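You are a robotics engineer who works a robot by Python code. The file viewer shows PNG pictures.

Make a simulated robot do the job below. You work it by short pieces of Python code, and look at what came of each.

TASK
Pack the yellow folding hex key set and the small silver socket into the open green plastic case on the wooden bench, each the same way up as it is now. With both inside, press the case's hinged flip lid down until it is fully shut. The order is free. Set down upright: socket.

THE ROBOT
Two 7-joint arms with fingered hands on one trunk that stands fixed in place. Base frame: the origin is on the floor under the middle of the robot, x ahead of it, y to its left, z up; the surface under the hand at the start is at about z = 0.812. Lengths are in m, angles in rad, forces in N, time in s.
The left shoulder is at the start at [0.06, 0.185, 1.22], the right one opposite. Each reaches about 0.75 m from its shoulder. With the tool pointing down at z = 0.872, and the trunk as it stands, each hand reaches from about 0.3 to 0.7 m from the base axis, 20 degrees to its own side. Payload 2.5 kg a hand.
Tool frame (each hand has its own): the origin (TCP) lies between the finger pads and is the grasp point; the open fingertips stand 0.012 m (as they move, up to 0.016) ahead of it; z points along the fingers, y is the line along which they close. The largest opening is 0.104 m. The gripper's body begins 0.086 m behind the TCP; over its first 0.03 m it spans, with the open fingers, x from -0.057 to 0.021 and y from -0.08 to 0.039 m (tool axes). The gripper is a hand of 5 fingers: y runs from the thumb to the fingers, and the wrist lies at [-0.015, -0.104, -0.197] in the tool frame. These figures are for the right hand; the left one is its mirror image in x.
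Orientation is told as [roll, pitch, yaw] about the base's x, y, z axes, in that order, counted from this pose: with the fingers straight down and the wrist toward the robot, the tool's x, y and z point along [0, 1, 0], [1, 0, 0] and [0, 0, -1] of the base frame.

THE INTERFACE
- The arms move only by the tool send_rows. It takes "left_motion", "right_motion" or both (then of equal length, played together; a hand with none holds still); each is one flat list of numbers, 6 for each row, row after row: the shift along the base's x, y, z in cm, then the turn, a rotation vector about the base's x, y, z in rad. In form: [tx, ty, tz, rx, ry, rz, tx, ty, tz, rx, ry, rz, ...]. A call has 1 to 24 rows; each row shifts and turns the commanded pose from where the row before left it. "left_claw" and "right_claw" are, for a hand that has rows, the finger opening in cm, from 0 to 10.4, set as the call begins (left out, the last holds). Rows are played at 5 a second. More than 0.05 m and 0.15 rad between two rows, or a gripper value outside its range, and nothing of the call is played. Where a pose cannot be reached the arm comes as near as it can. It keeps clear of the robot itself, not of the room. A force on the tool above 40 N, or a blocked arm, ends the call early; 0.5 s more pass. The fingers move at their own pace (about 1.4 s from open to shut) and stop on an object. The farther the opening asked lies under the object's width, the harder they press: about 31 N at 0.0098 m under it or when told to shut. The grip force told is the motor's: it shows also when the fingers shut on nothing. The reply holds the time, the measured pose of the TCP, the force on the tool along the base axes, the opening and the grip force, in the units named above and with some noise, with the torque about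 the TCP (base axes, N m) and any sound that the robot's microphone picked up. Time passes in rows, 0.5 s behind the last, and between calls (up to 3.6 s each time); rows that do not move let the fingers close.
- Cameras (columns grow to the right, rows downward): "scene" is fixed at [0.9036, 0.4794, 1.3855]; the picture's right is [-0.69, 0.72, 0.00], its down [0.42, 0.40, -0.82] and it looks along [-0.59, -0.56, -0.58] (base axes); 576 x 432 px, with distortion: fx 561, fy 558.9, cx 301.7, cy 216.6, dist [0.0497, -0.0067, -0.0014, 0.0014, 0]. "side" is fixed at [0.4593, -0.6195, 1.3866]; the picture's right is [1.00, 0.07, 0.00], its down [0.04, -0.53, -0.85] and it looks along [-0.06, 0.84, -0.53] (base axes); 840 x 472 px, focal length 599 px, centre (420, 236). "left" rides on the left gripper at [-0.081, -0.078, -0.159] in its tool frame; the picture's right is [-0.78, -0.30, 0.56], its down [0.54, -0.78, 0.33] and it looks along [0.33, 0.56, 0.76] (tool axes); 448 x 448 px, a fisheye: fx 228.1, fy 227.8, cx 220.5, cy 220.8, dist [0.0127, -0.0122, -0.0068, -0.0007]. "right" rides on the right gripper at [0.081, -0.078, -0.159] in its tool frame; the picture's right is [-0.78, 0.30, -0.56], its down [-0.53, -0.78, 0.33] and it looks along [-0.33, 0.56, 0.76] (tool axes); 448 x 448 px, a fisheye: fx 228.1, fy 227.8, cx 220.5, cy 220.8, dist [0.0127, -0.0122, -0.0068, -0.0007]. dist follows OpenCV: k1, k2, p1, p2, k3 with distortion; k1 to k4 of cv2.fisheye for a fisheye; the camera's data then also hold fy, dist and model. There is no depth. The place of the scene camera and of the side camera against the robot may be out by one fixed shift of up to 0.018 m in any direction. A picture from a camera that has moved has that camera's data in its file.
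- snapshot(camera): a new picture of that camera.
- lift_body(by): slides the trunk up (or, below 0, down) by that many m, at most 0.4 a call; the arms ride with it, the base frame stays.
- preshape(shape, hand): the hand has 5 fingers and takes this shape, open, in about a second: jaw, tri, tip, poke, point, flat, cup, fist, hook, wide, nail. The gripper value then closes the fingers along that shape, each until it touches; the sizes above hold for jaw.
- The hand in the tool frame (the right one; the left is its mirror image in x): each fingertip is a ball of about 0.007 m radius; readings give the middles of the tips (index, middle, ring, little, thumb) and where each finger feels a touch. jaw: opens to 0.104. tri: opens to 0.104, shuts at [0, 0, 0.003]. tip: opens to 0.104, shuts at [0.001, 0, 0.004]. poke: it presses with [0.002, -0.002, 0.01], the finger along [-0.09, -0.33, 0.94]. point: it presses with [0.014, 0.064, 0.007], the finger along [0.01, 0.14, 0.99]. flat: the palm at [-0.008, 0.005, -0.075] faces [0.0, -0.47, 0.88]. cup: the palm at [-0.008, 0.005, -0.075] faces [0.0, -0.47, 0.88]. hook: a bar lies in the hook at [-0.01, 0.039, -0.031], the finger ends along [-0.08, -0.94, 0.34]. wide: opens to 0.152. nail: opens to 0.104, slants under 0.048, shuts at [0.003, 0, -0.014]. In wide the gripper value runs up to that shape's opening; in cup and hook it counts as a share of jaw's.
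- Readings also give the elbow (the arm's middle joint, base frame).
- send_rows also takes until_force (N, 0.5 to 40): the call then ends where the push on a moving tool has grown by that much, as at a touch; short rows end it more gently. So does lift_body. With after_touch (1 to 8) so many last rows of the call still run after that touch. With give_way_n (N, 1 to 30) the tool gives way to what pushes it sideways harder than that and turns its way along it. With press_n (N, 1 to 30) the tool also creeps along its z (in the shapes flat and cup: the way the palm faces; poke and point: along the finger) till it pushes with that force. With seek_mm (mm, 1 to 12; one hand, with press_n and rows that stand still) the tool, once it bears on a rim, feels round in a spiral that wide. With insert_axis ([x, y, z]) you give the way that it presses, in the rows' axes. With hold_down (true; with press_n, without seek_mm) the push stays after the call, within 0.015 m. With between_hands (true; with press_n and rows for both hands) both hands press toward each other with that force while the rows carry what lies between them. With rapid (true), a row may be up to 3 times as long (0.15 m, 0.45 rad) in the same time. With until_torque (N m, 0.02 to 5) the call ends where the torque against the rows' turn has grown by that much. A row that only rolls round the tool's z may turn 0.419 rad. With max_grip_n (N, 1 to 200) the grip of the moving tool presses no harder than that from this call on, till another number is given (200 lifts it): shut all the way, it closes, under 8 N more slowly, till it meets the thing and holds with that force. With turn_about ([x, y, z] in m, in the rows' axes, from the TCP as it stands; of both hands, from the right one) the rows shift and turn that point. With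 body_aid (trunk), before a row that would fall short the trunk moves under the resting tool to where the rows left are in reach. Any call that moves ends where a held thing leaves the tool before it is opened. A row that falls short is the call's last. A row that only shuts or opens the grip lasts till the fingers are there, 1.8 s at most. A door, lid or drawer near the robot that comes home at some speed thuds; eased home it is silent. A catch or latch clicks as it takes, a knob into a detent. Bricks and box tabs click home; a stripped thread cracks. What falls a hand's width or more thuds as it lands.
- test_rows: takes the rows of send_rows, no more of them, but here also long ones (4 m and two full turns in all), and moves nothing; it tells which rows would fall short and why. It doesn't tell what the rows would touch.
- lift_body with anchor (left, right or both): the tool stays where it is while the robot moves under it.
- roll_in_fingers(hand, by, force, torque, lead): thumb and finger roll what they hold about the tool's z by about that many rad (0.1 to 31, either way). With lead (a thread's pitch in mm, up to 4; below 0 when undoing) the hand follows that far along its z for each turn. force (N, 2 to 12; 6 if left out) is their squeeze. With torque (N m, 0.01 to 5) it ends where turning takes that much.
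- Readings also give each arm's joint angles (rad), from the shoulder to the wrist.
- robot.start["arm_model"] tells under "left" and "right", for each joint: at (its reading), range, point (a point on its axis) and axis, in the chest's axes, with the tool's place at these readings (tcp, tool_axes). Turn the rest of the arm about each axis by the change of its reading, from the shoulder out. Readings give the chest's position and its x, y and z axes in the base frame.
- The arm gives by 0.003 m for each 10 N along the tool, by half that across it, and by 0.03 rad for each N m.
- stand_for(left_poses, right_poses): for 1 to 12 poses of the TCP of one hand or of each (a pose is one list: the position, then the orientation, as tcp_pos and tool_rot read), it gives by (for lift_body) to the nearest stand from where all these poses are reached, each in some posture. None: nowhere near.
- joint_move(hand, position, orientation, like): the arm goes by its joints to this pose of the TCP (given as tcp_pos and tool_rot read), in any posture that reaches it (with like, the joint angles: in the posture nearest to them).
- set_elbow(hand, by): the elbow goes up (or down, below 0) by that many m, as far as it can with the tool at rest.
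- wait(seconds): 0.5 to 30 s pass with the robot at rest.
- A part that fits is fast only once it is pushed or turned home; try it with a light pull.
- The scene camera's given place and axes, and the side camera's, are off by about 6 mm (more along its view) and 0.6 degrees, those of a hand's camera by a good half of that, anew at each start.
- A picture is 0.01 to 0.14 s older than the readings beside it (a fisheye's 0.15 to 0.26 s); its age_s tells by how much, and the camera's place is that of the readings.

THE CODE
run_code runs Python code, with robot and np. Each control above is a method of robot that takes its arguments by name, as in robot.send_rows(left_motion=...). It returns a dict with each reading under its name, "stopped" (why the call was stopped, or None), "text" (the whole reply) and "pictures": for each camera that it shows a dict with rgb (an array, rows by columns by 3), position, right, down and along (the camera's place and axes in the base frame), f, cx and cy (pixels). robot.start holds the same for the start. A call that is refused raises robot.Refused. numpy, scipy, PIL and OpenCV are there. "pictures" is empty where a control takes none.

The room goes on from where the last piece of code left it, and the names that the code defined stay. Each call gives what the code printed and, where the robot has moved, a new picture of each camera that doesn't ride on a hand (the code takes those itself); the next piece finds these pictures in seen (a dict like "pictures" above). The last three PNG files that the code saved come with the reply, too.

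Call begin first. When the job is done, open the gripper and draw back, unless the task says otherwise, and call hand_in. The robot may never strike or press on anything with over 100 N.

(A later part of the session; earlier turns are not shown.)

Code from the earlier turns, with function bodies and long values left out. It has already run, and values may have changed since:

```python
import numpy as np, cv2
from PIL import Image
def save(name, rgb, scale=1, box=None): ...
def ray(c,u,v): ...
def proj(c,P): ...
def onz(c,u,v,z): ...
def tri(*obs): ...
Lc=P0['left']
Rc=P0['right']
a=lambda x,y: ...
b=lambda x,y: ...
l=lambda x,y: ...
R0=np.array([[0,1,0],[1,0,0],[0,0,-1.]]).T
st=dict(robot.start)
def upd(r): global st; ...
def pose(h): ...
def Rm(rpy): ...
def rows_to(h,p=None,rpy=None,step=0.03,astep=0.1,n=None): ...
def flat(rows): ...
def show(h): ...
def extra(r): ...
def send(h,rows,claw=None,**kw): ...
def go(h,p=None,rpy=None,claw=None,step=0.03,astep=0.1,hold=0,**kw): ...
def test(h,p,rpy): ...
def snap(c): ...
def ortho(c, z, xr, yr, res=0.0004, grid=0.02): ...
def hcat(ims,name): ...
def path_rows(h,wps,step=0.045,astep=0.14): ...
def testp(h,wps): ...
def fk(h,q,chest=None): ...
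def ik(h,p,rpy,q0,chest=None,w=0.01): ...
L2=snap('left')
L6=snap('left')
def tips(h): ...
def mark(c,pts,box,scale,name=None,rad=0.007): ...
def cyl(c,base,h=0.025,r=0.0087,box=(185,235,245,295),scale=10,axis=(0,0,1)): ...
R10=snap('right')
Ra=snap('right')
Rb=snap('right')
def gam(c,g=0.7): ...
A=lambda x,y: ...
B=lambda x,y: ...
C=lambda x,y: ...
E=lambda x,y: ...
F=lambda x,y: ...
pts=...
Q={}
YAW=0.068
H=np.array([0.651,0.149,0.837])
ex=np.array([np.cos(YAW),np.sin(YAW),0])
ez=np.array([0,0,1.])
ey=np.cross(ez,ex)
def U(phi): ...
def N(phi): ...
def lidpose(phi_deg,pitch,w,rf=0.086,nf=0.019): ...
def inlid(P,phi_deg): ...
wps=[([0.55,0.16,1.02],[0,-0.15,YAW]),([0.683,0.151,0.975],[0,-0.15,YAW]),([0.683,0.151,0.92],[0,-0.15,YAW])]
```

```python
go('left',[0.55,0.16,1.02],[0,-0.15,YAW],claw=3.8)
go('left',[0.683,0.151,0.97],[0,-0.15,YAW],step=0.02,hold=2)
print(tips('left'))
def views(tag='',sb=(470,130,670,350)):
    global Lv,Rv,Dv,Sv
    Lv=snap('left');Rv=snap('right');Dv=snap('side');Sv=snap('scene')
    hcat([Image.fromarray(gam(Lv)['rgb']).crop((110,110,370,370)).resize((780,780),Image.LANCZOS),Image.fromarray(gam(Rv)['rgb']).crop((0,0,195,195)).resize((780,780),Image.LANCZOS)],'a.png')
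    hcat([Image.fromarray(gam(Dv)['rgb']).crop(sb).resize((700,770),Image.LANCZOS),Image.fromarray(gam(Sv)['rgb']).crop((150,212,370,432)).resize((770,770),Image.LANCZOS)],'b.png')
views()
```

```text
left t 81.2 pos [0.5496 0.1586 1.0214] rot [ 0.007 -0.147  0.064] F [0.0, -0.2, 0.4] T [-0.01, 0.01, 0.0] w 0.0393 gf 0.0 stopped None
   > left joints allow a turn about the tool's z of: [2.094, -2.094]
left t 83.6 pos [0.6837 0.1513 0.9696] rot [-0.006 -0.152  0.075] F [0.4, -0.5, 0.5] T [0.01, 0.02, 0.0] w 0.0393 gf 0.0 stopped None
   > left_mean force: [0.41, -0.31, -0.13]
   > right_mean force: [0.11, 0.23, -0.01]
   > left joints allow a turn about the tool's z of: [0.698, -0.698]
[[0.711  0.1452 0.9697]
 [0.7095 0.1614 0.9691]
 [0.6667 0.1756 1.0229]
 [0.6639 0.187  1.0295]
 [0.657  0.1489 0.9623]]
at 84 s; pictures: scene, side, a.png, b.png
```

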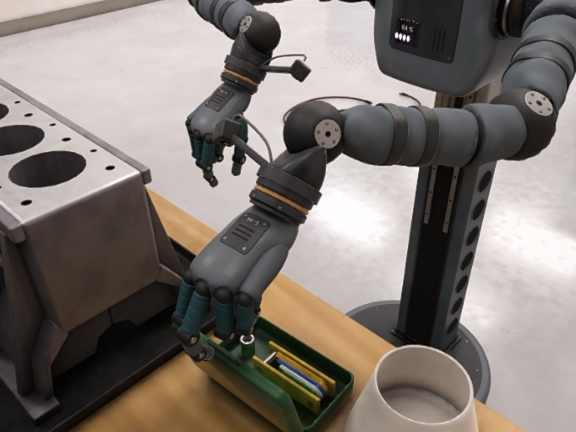

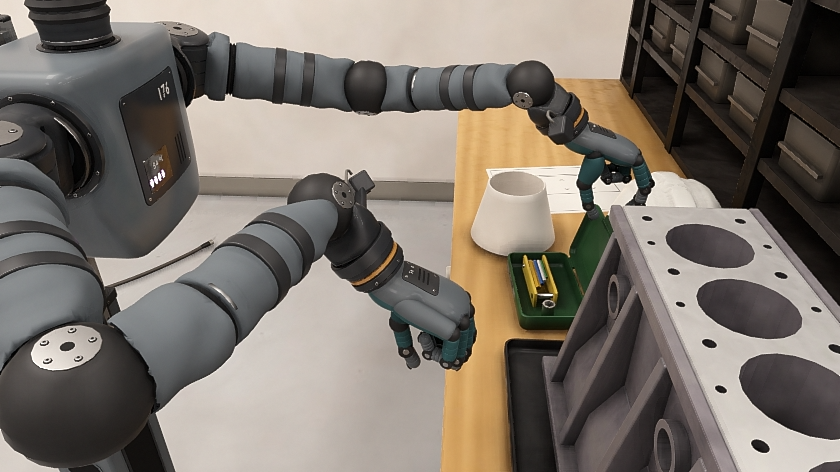

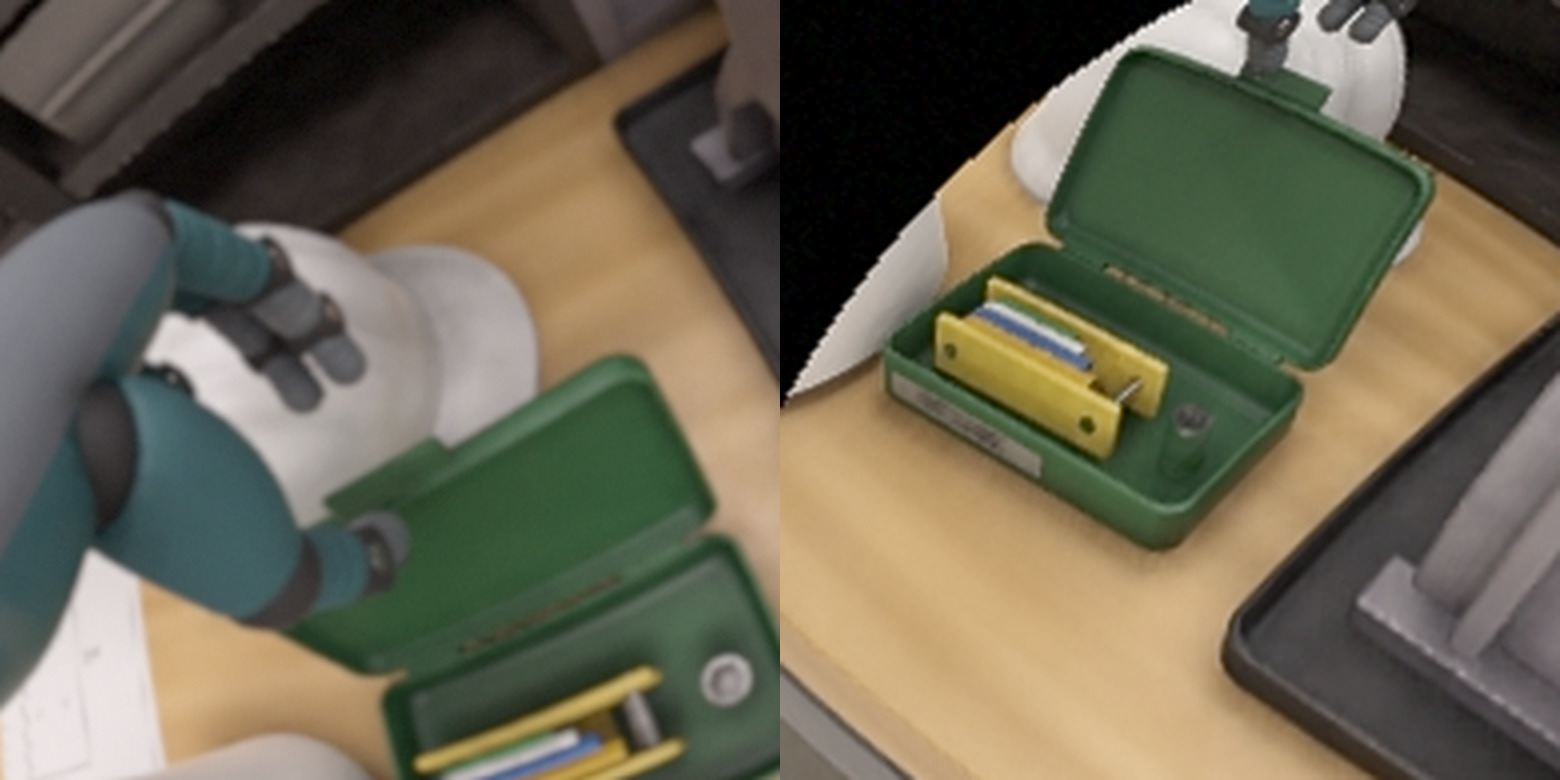

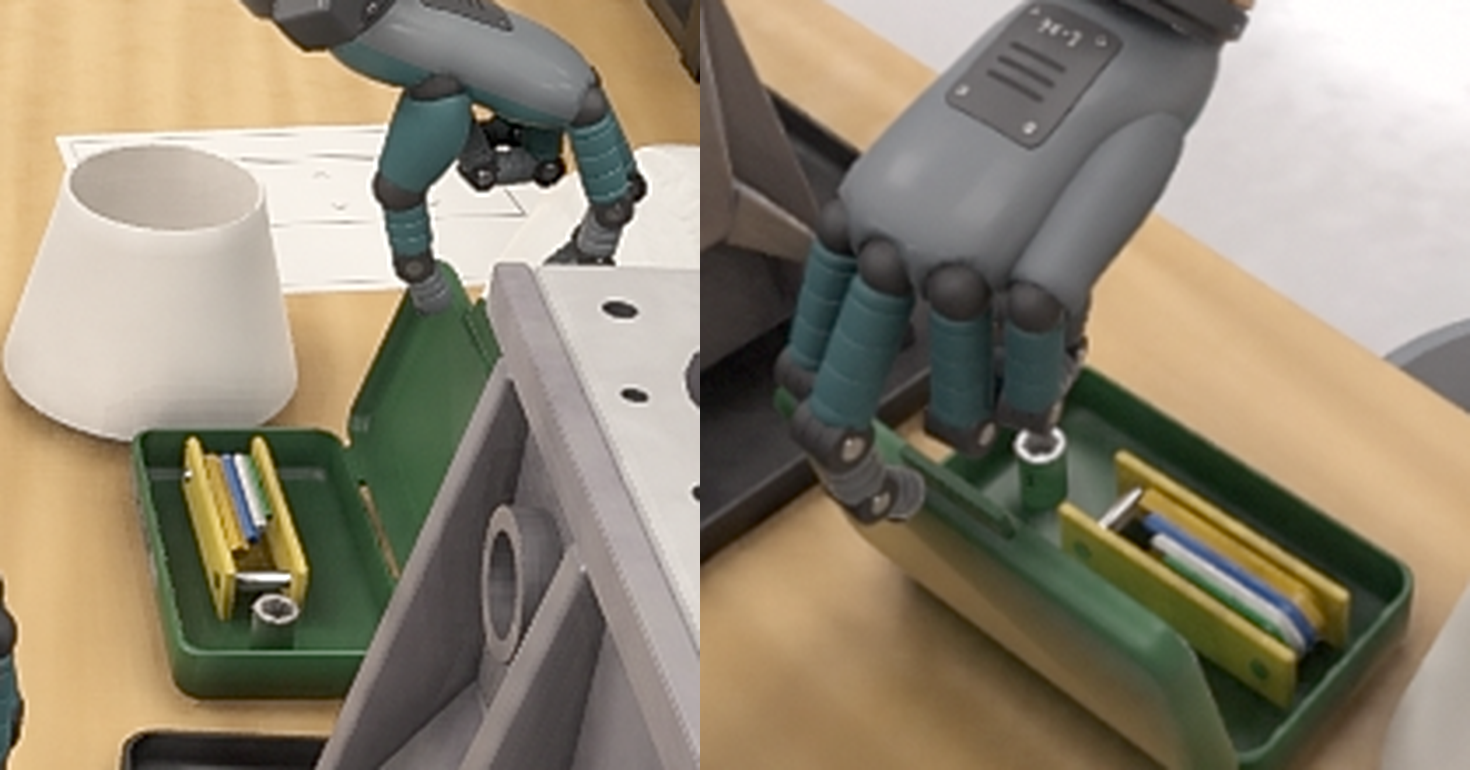

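```python
G=lambda x,y:(Lv,110+x/3-.5,110+y/3-.5)
print(tri(G(328,497),*pts['tab+y top'])[0],tri(G(436,438),*pts['tab-y top'])[0])
print(tri(G(328,497),*pts['tab+y top'][3:])[0],tri(G(436,438),*pts['tab-y top'][3:])[0])
go('left',[0.681,0.151,0.917],[0,-0.15,YAW],step=0.007,until_force=2)
send('left',[[0]*6]*2)
print([inlid(t,106) for t in tips('left')])
views()
```

```text
[0.6857 0.1722 0.9437] [0.6883 0.1302 0.9439]
[0.6847 0.1702 0.9474] [0.6857 0.1284 0.9491]
left t 86.6 pos [0.6818 0.1508 0.9186] rot [-0.004 -0.149  0.066] F [-0.8, -0.7, 0.3] T [0.02, -0.02, -0.01] w 0.0393 gf 0.1 stopped stopped in row 8 (left hand): the force on the tool changed by as much as was asked; the commanded pose now lies on the row's line, as far along as the tool got
   > left joints allow a turn about the tool's z of: [0.524, -0.698]
   > stopped in row 8 (left hand): the force on the tool changed by as much as was asked; the commanded pose now lies on the row's line, as far along as the tool got
left t 87.2 pos [0.6818 0.1509 0.9186] rot [-0.004 -0.149  0.066] F [-0.2, 0.0, 0.1] T [-0.02, -0.02, 0.0] w 0.039 gf 0.1 stopped None
   > left_mean force: [-0.32, 0.28, -0.26]
   > right_mean force: [0.19, -0.41, 0.2]
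   > left joints allow a turn about the tool's z of: [0.524, -0.698]
[array([ 0.0943,  0.0329, -0.0084]), array([0.0937, 0.0328, 0.0079]), array([ 0.1353, -0.0223,  0.025 ]), array([ 0.14  , -0.0255,  0.0368]), array([ 0.0726, -0.0166, -0.0006])]
at 87 s; pictures: scene, side, a.png, b.png
```

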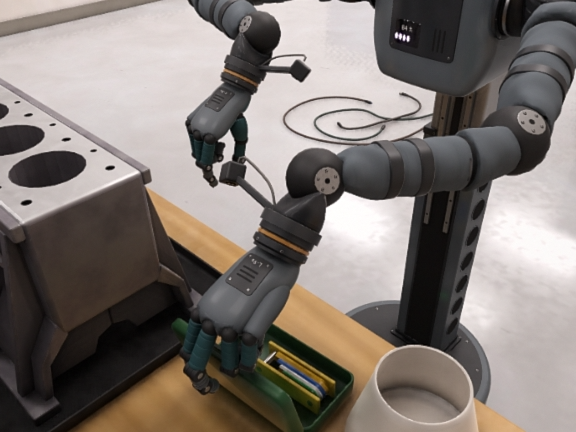

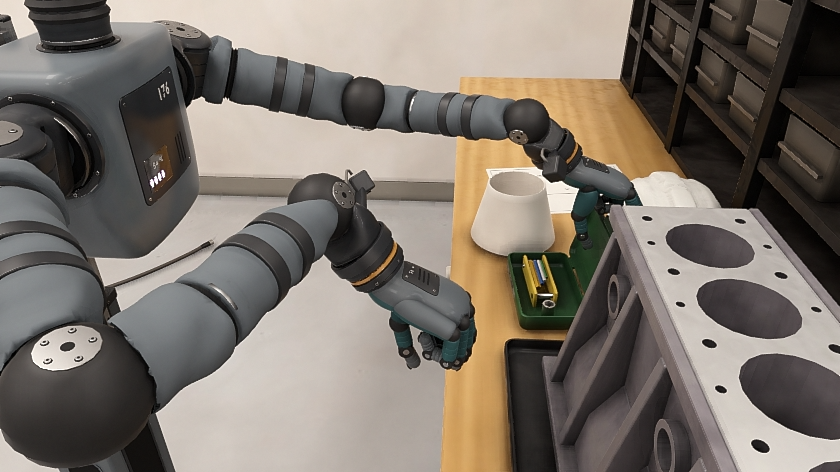

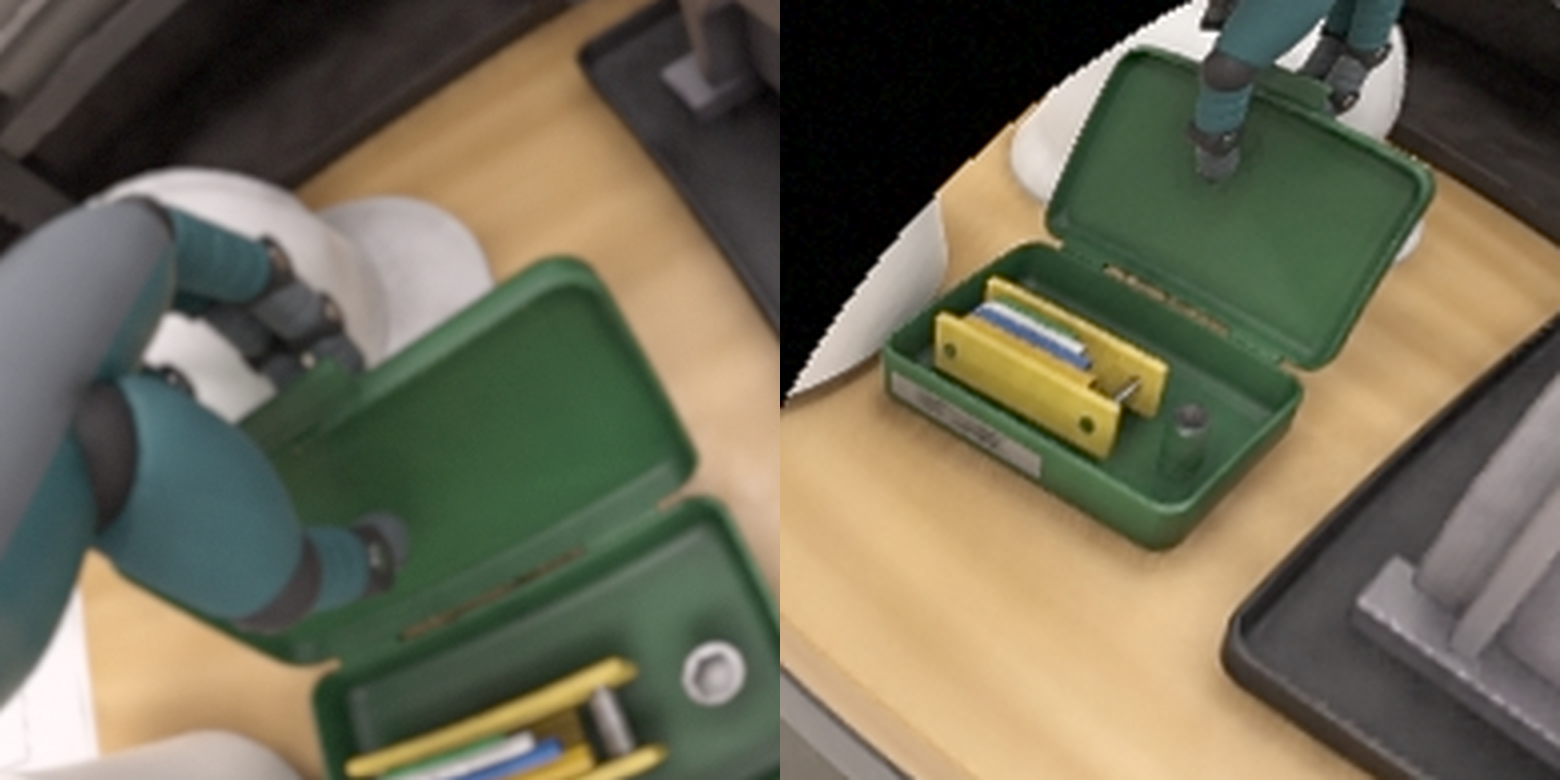

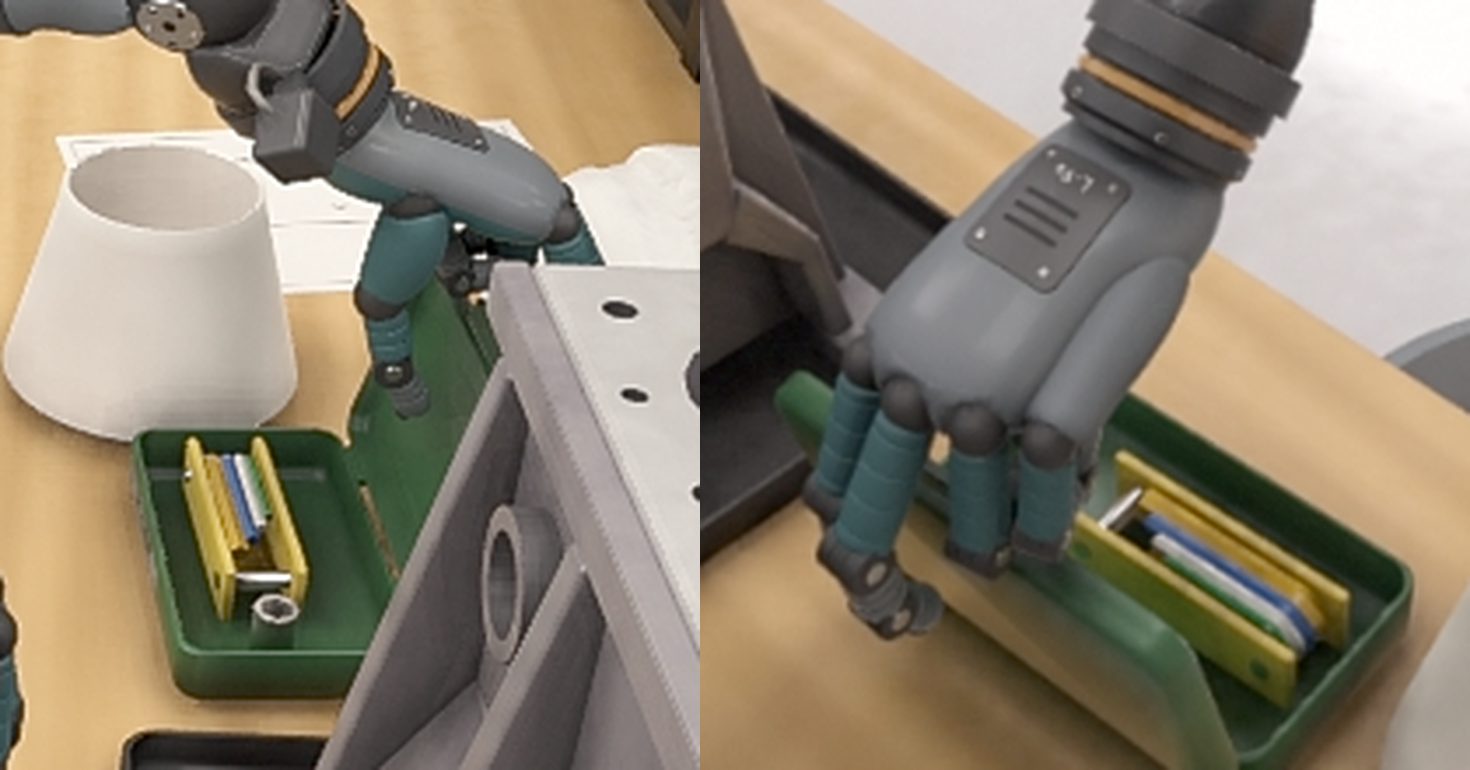

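```python
def arc(seq,w,rf=0.089,dy=0.007,nf=0.019):
    return [(lidpose(ph,pt,w,rf,nf)[0]+dy*ey,lidpose(ph,pt,w,rf,nf)[1]) for ph,pt in seq]
go('left',[0.680,0.158,0.921],[0,-0.15,YAW],step=0.005,claw=3.0,hold=2)
phs=np.arange(106,74,-2.0)
seq=[(ph,np.interp(ph,[70,90,106],[-.3,-.2,-.15])) for ph in phs]
rows=path_rows('left',arc(seq,0.03),step=0.005)
print(len(rows))
r=send('left',rows,until_force=4)
r=upd(robot.wait(seconds=0.8)); show('left'); extra(r)
print([inlid(t,76) for t in tips('left')])
views()
```

```text
left t 88.3 pos [0.6801 0.1575 0.92  ] rot [ 0.008 -0.149  0.063] F [-0.3, -0.4, -0.5] T [-0.02, 0.0, -0.02] w 0.0285 gf 0.0 stopped None
   > left_mean force: [0.02, -0.12, -0.03]
   > right_mean force: [0.32, -0.16, 0.2]
   > left joints allow a turn about the tool's z of: [0.698, -0.698]
17
left t 92.2 pos [0.6237 0.1539 0.9265] rot [-0.005 -0.272  0.075] F [-1.0, -0.3, -0.7] T [0.0, -0.03, -0.01] w 0.0289 gf 0.0 stopped None
   > left joints allow a turn about the tool's z of: [1.571, -1.571]
left t 93.0 pos [0.6237 0.1539 0.9268] rot [-0.005 -0.272  0.075] F [-1.3, 0.1, 0.1] T [0.0, -0.02, -0.01] w 0.0289 gf 0.0 stopped None
   > left_mean force: [-0.08, -0.05, -0.2]
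   > right_mean force: [-0.11, -0.17, -0.01]
[array([ 0.0897,  0.0177, -0.0026]), array([0.0902, 0.0177, 0.0153]), array([ 0.1496, -0.0129,  0.0318]), array([ 0.155 , -0.0149,  0.0445]), array([ 0.0902, -0.0272,  0.0066])]
at 93 s; pictures: scene, side, a.png, b.png
```

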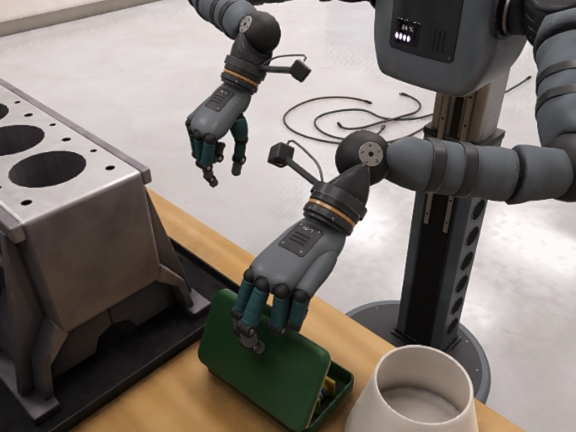

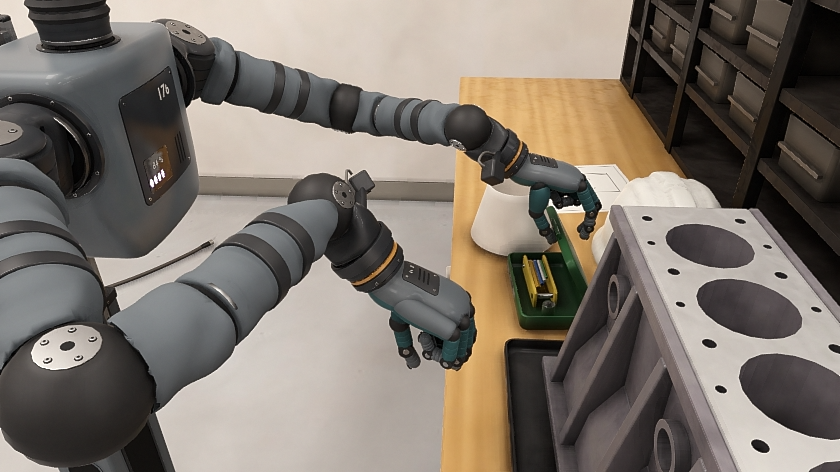

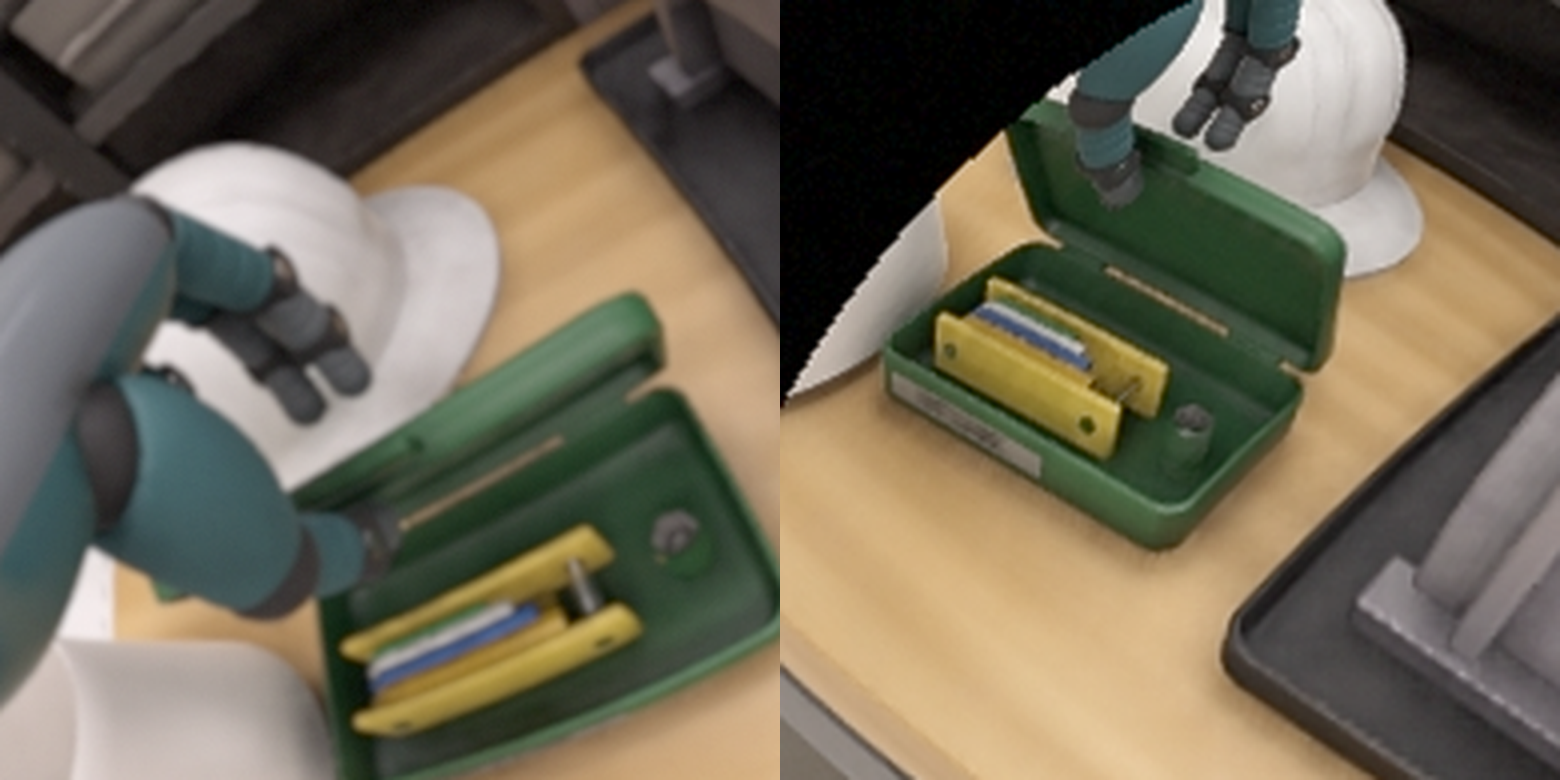

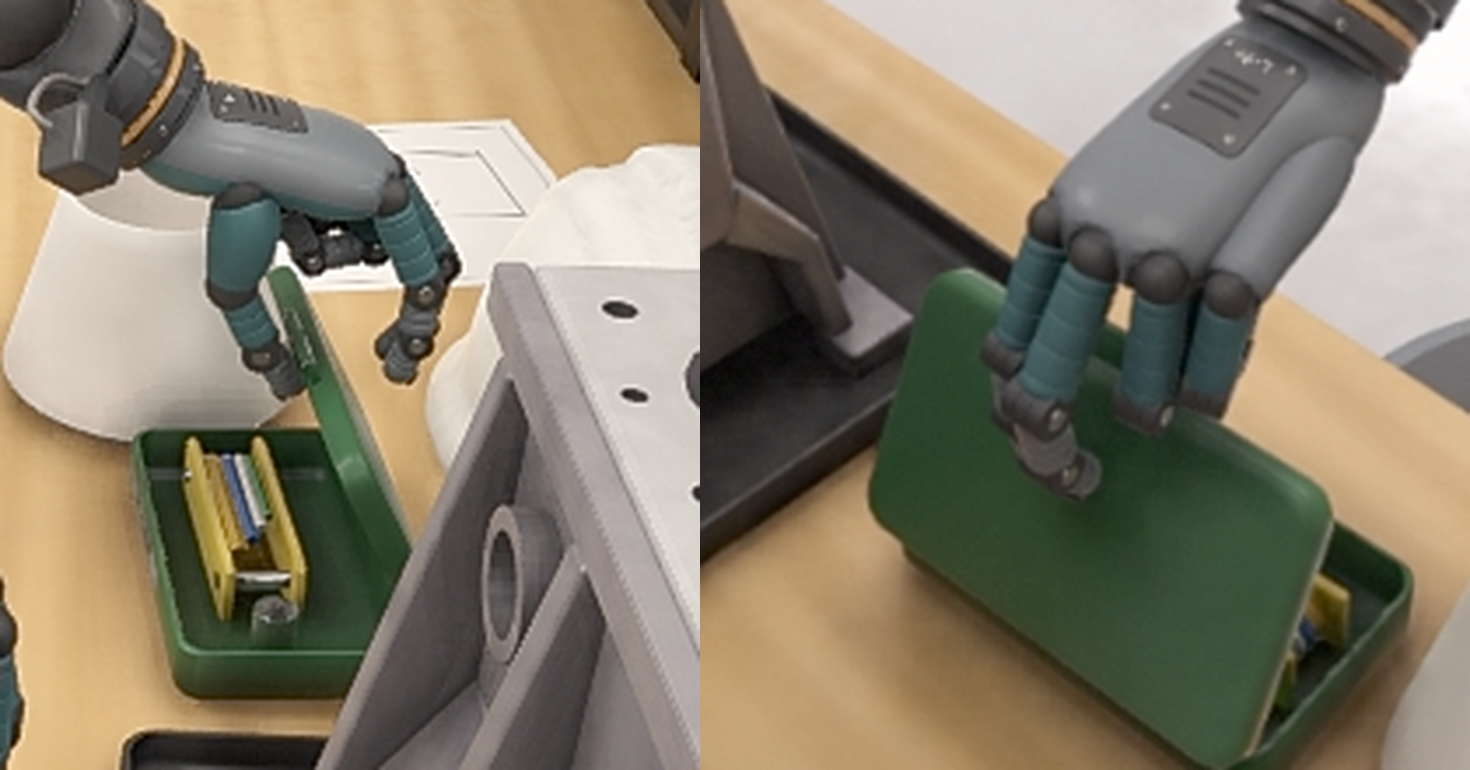

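```python
TH=np.array([0,-0.0222,0.003])
def thumbpose(al,rho,pitch,dy=0.005):
    rpy=[0,pitch,YAW]; Rt=Rm(rpy).as_matrix()@R0
    return H+rho*U(np.radians(al))+dy*ey-Rt@TH,rpy
def polar(P): 
    q=inlid(P,0); return np.degrees(np.arctan2(q[1],q[0])),np.hypot(q[0],q[1]),q[2]
print(st['left_fingertips'][4],polar(tips('left')[4]))
als=np.arange(57,14,-2.0)
wps=[thumbpose(al,np.interp(al,[15,30,45,59],[.102,.100,.098,.0945]),np.interp(al,[15,30,45,59],[-.7,-.6,-.45,-.27])) for al in als]
rows=path_rows('left',wps,step=0.008);print(len(rows))
print(robot.test_rows(left_motion=flat(rows))['text'])
r=send('left',rows,until_force=4)
r=upd(robot.wait(seconds=0.6)); show('left'); extra(r)
print(polar(tips('left')[4]))
views(sb=(440,150,640,370))
```

```text
[0.0, -0.0229, 0.0028] (np.float64(59.2246011975708), np.float64(0.09421858818451675), np.float64(0.006580505837152321))
22
every row is in reach
left fingertips at the last pose, as now bent (base frame): [[0.588, 0.141, 0.891], [0.586, 0.159, 0.891], [0.525, 0.171, 0.918], [0.519, 0.183, 0.922], [0.552, 0.148, 0.862]]
left t 97.8 pos [0.5676 0.1493 0.8795] rot [ 0.005 -0.697  0.063] F [0.9, 0.1, -0.2] T [-0.04, 0.01, 0.0] w 0.0289 gf 0.0 stopped None
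   > left joints allow a turn about the tool's z of: [5.76, -2.967]
left t 98.4 pos [0.5677 0.1493 0.8796] rot [ 0.005 -0.697  0.063] F [-0.7, 0.2, -0.4] T [0.03, 0.01, 0.03] w 0.0289 gf 0.0 stopped None
   > left_mean force: [-0.43, -0.27, -0.73]
   > right_mean force: [0.12, 0.25, -0.07]
(np.float64(14.602700819190025), np.float64(0.10214820820368598), np.float64(0.006052150303846634))
at 98 s; pictures: scene, side, a.png, b.png
```

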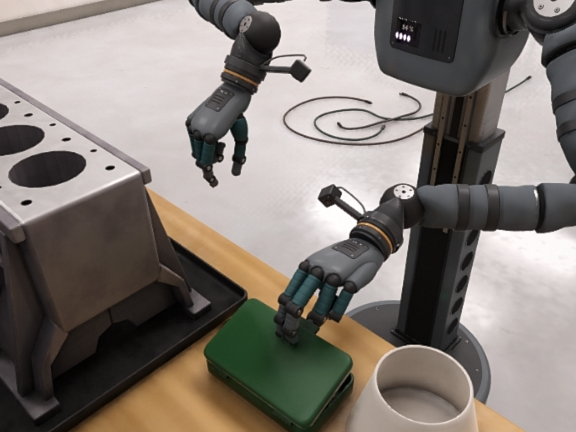

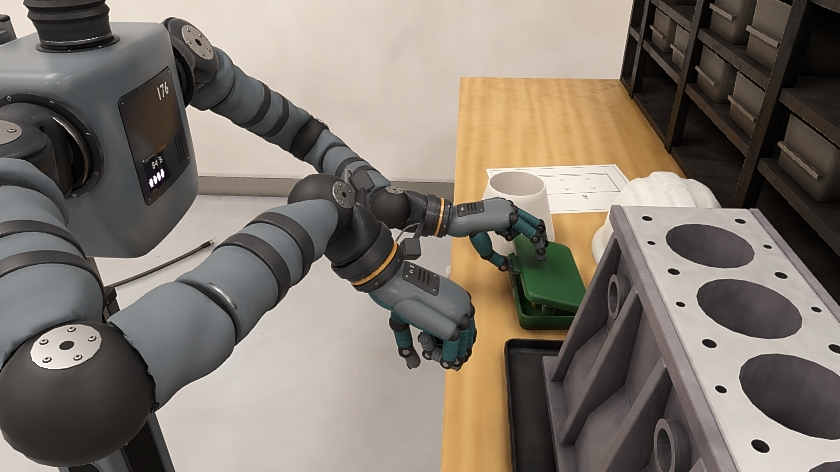

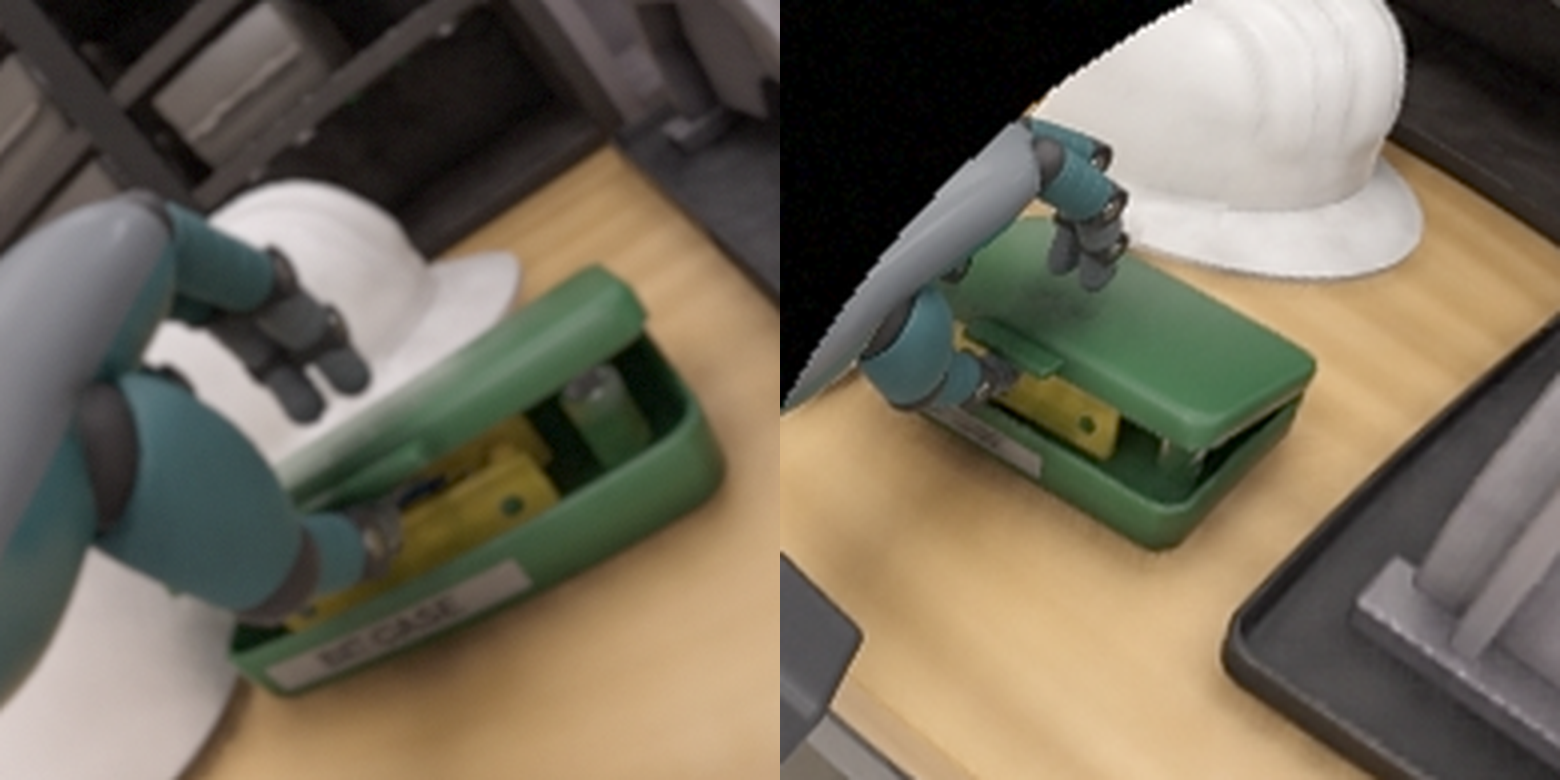

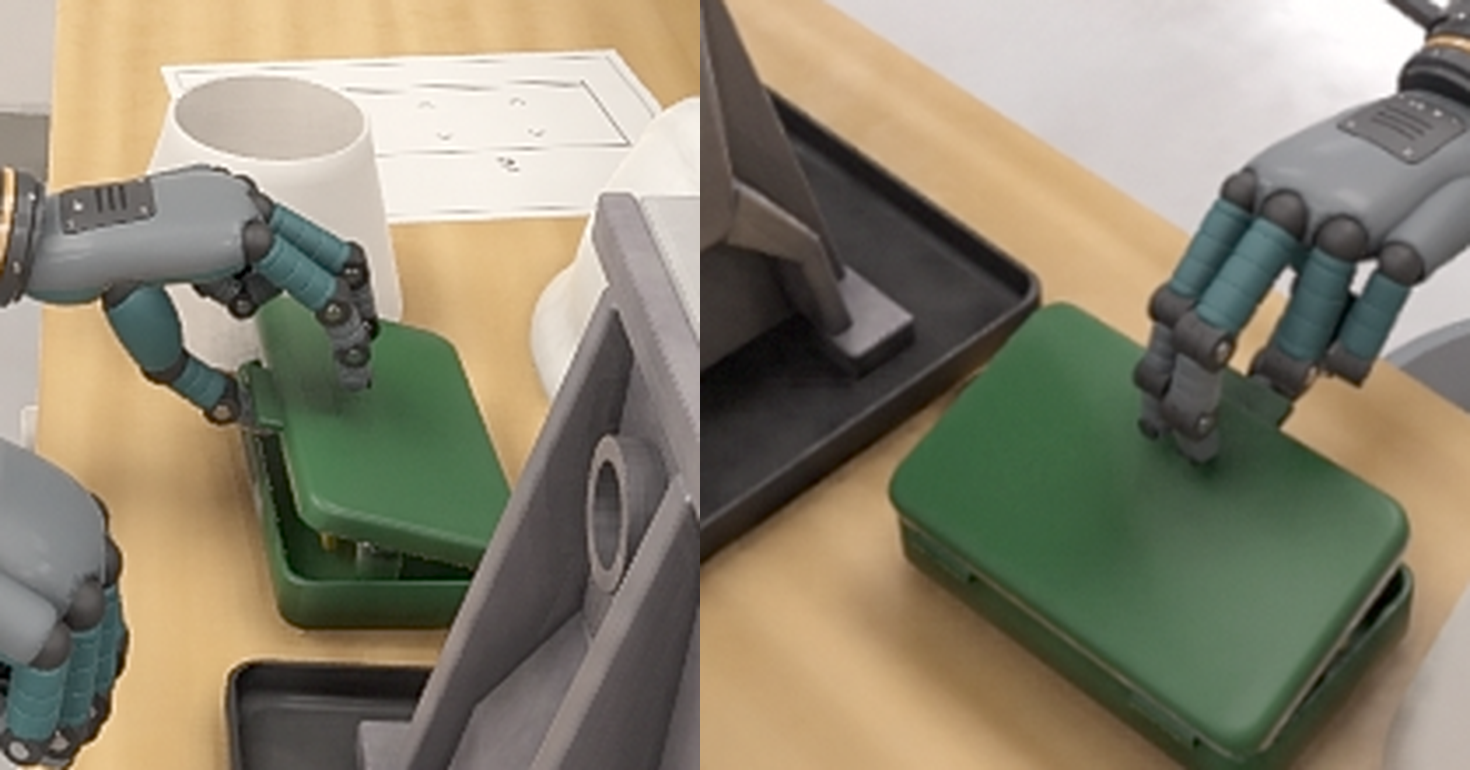

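```python
als=np.arange(13,1.5,-1.0)
wps=[thumbpose(al,np.interp(al,[-2,3,8,15],[.111,.1095,.106,.102]),-0.7) for al in als]
rows=path_rows('left',wps,step=0.008);print(len(rows))
r=send('left',rows,until_force=3)
r=upd(robot.wait(seconds=0.6)); show('left'); extra(r)
print(polar(tips('left')[4]))
views(sb=(440,150,640,370))
```

```text
12
left t 101.2 pos [0.5572 0.1473 0.8568] rot [-0.004 -0.702  0.068] F [0.1, -0.6, -0.6] T [0.0, -0.02, -0.02] w 0.0289 gf 0.1 stopped None
   > left joints allow a turn about the tool's z of: [5.76, -2.793]
left t 101.8 pos [0.5572 0.1473 0.8568] rot [-0.004 -0.702  0.068] F [0.0, 0.1, 0.3] T [0.02, -0.03, 0.0] w 0.0289 gf 0.0 stopped None
   > left_mean force: [0.24, -0.01, -0.27]
   > right_mean force: [-0.04, 0.34, 0.22]
(np.float64(1.5054307256071855), np.float64(0.10941376555632815), np.float64(0.004666214431685546))
at 102 s; pictures: scene, side, a.png, b.png
```

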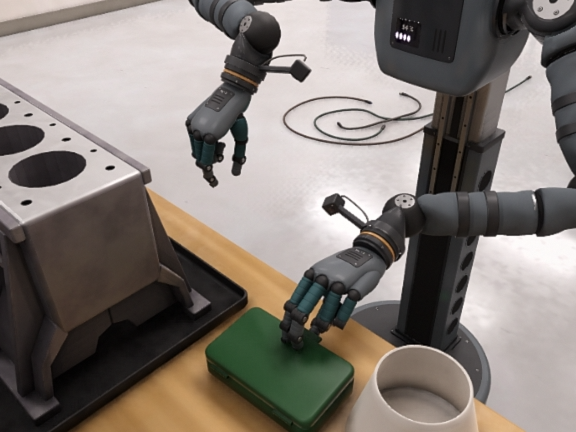

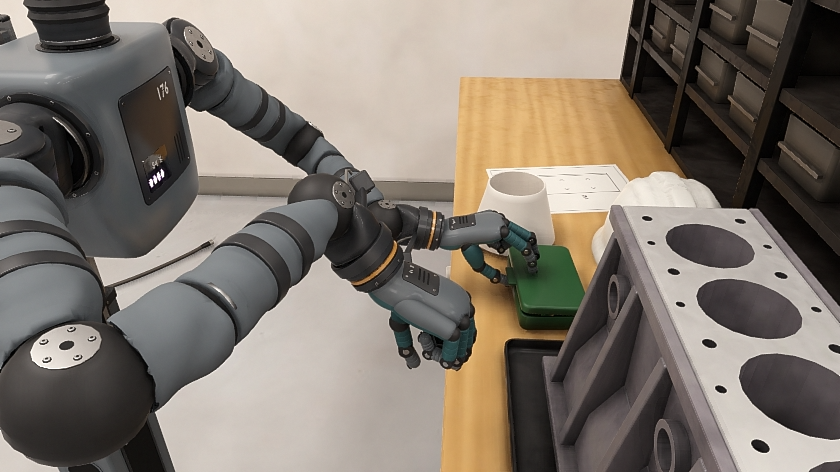

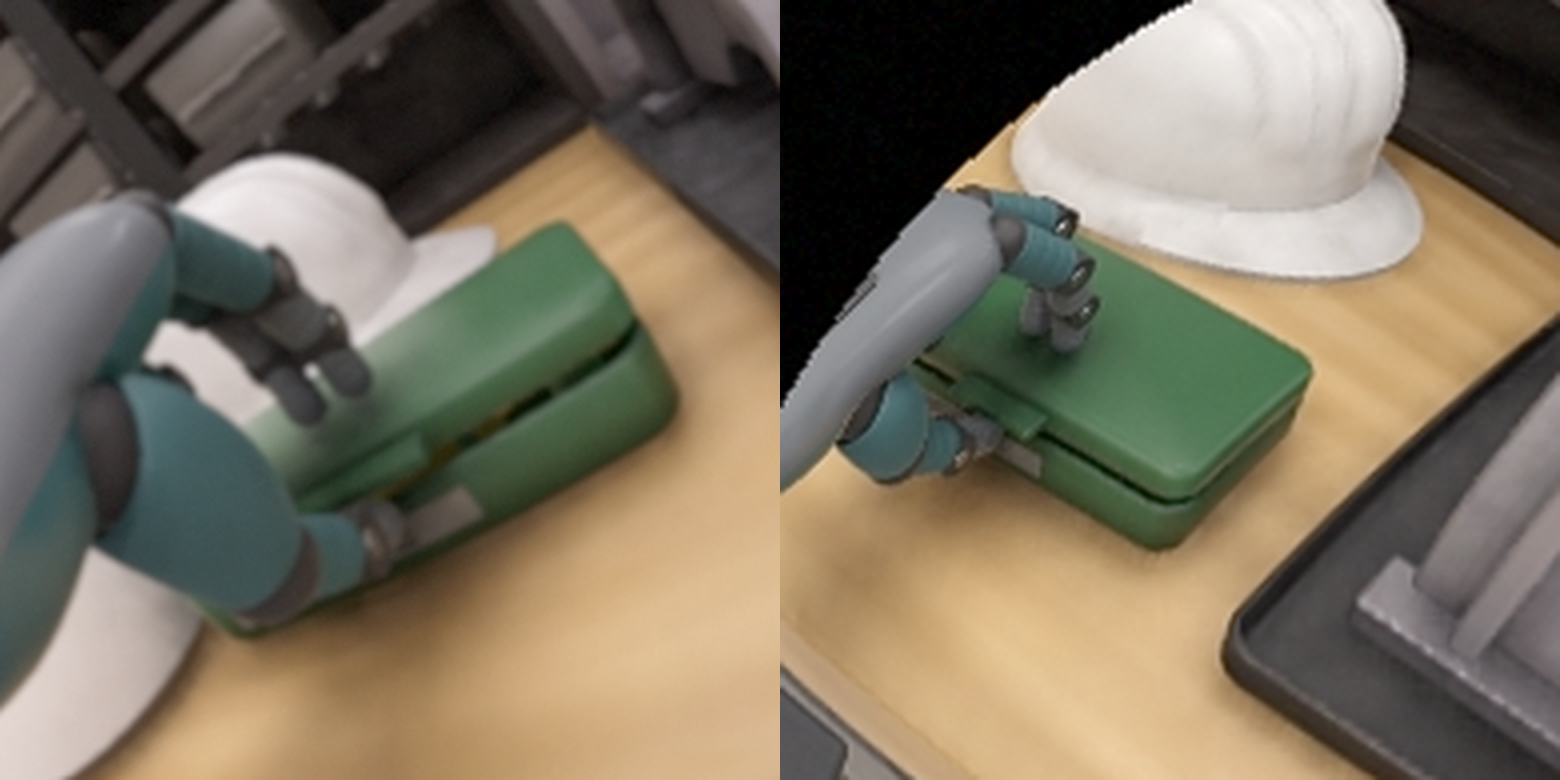

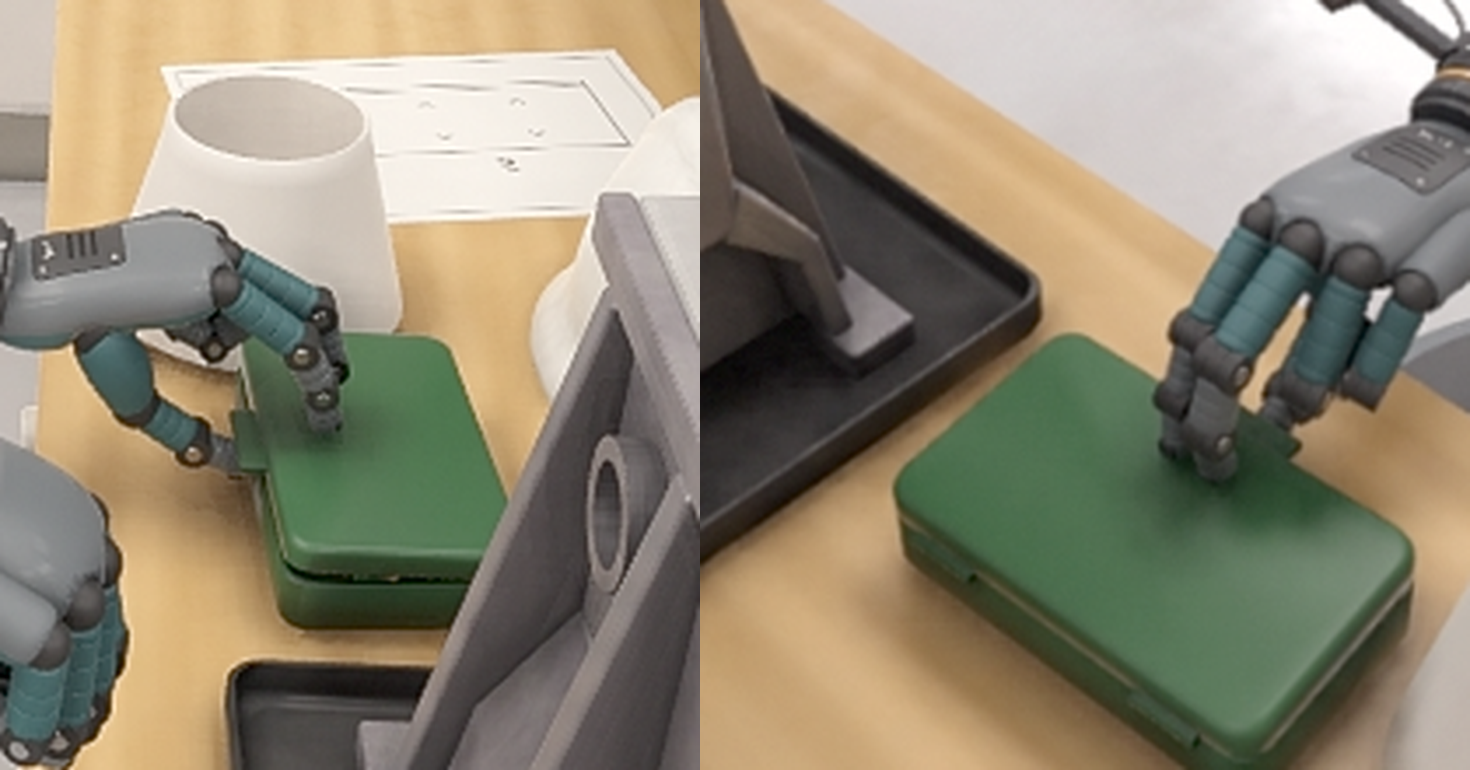

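```python
r=send('left',[[-0.04,0,-0.1,0,0,0]]*4+[[-0.15,-0.01,-0.03,0,0,0]]*4+[[-0.4,-0.03,0.05,0,0,0]]*3,until_force=3)
r=upd(robot.wait(seconds=0.6)); show('left'); extra(r)
print(polar(tips('left')[4]),tips('left'))
views(sb=(440,150,640,370))
```

```text
left t 104.3 pos [0.5365 0.1461 0.8533] rot [-0.004 -0.702  0.068] F [0.2, -1.1, 0.2] T [0.02, -0.01, -0.04] w 0.0289 gf 0.0 stopped None
   > left joints allow a turn about the tool's z of: [5.76, -2.443]
left t 104.9 pos [0.5367 0.1463 0.8531] rot [-0.004 -0.702  0.068] F [-0.5, 0.6, -0.1] T [-0.02, 0.01, -0.01] w 0.0289 gf 0.0 stopped None
   > left_mean force: [0.04, 0.08, 0.32]
   > right_mean force: [0.06, -0.02, 0.0]
(np.float64(-0.36411934822621084), np.float64(0.1298991932092007), np.float64(0.005061451479951856)) [[0.557  0.1381 0.8638]
 [0.5555 0.156  0.8642]
 [0.4936 0.1685 0.8916]
 [0.4879 0.1809 0.8945]
 [0.5211 0.1452 0.8362]]
at 105 s; pictures: scene, side, a.png, b.png
```

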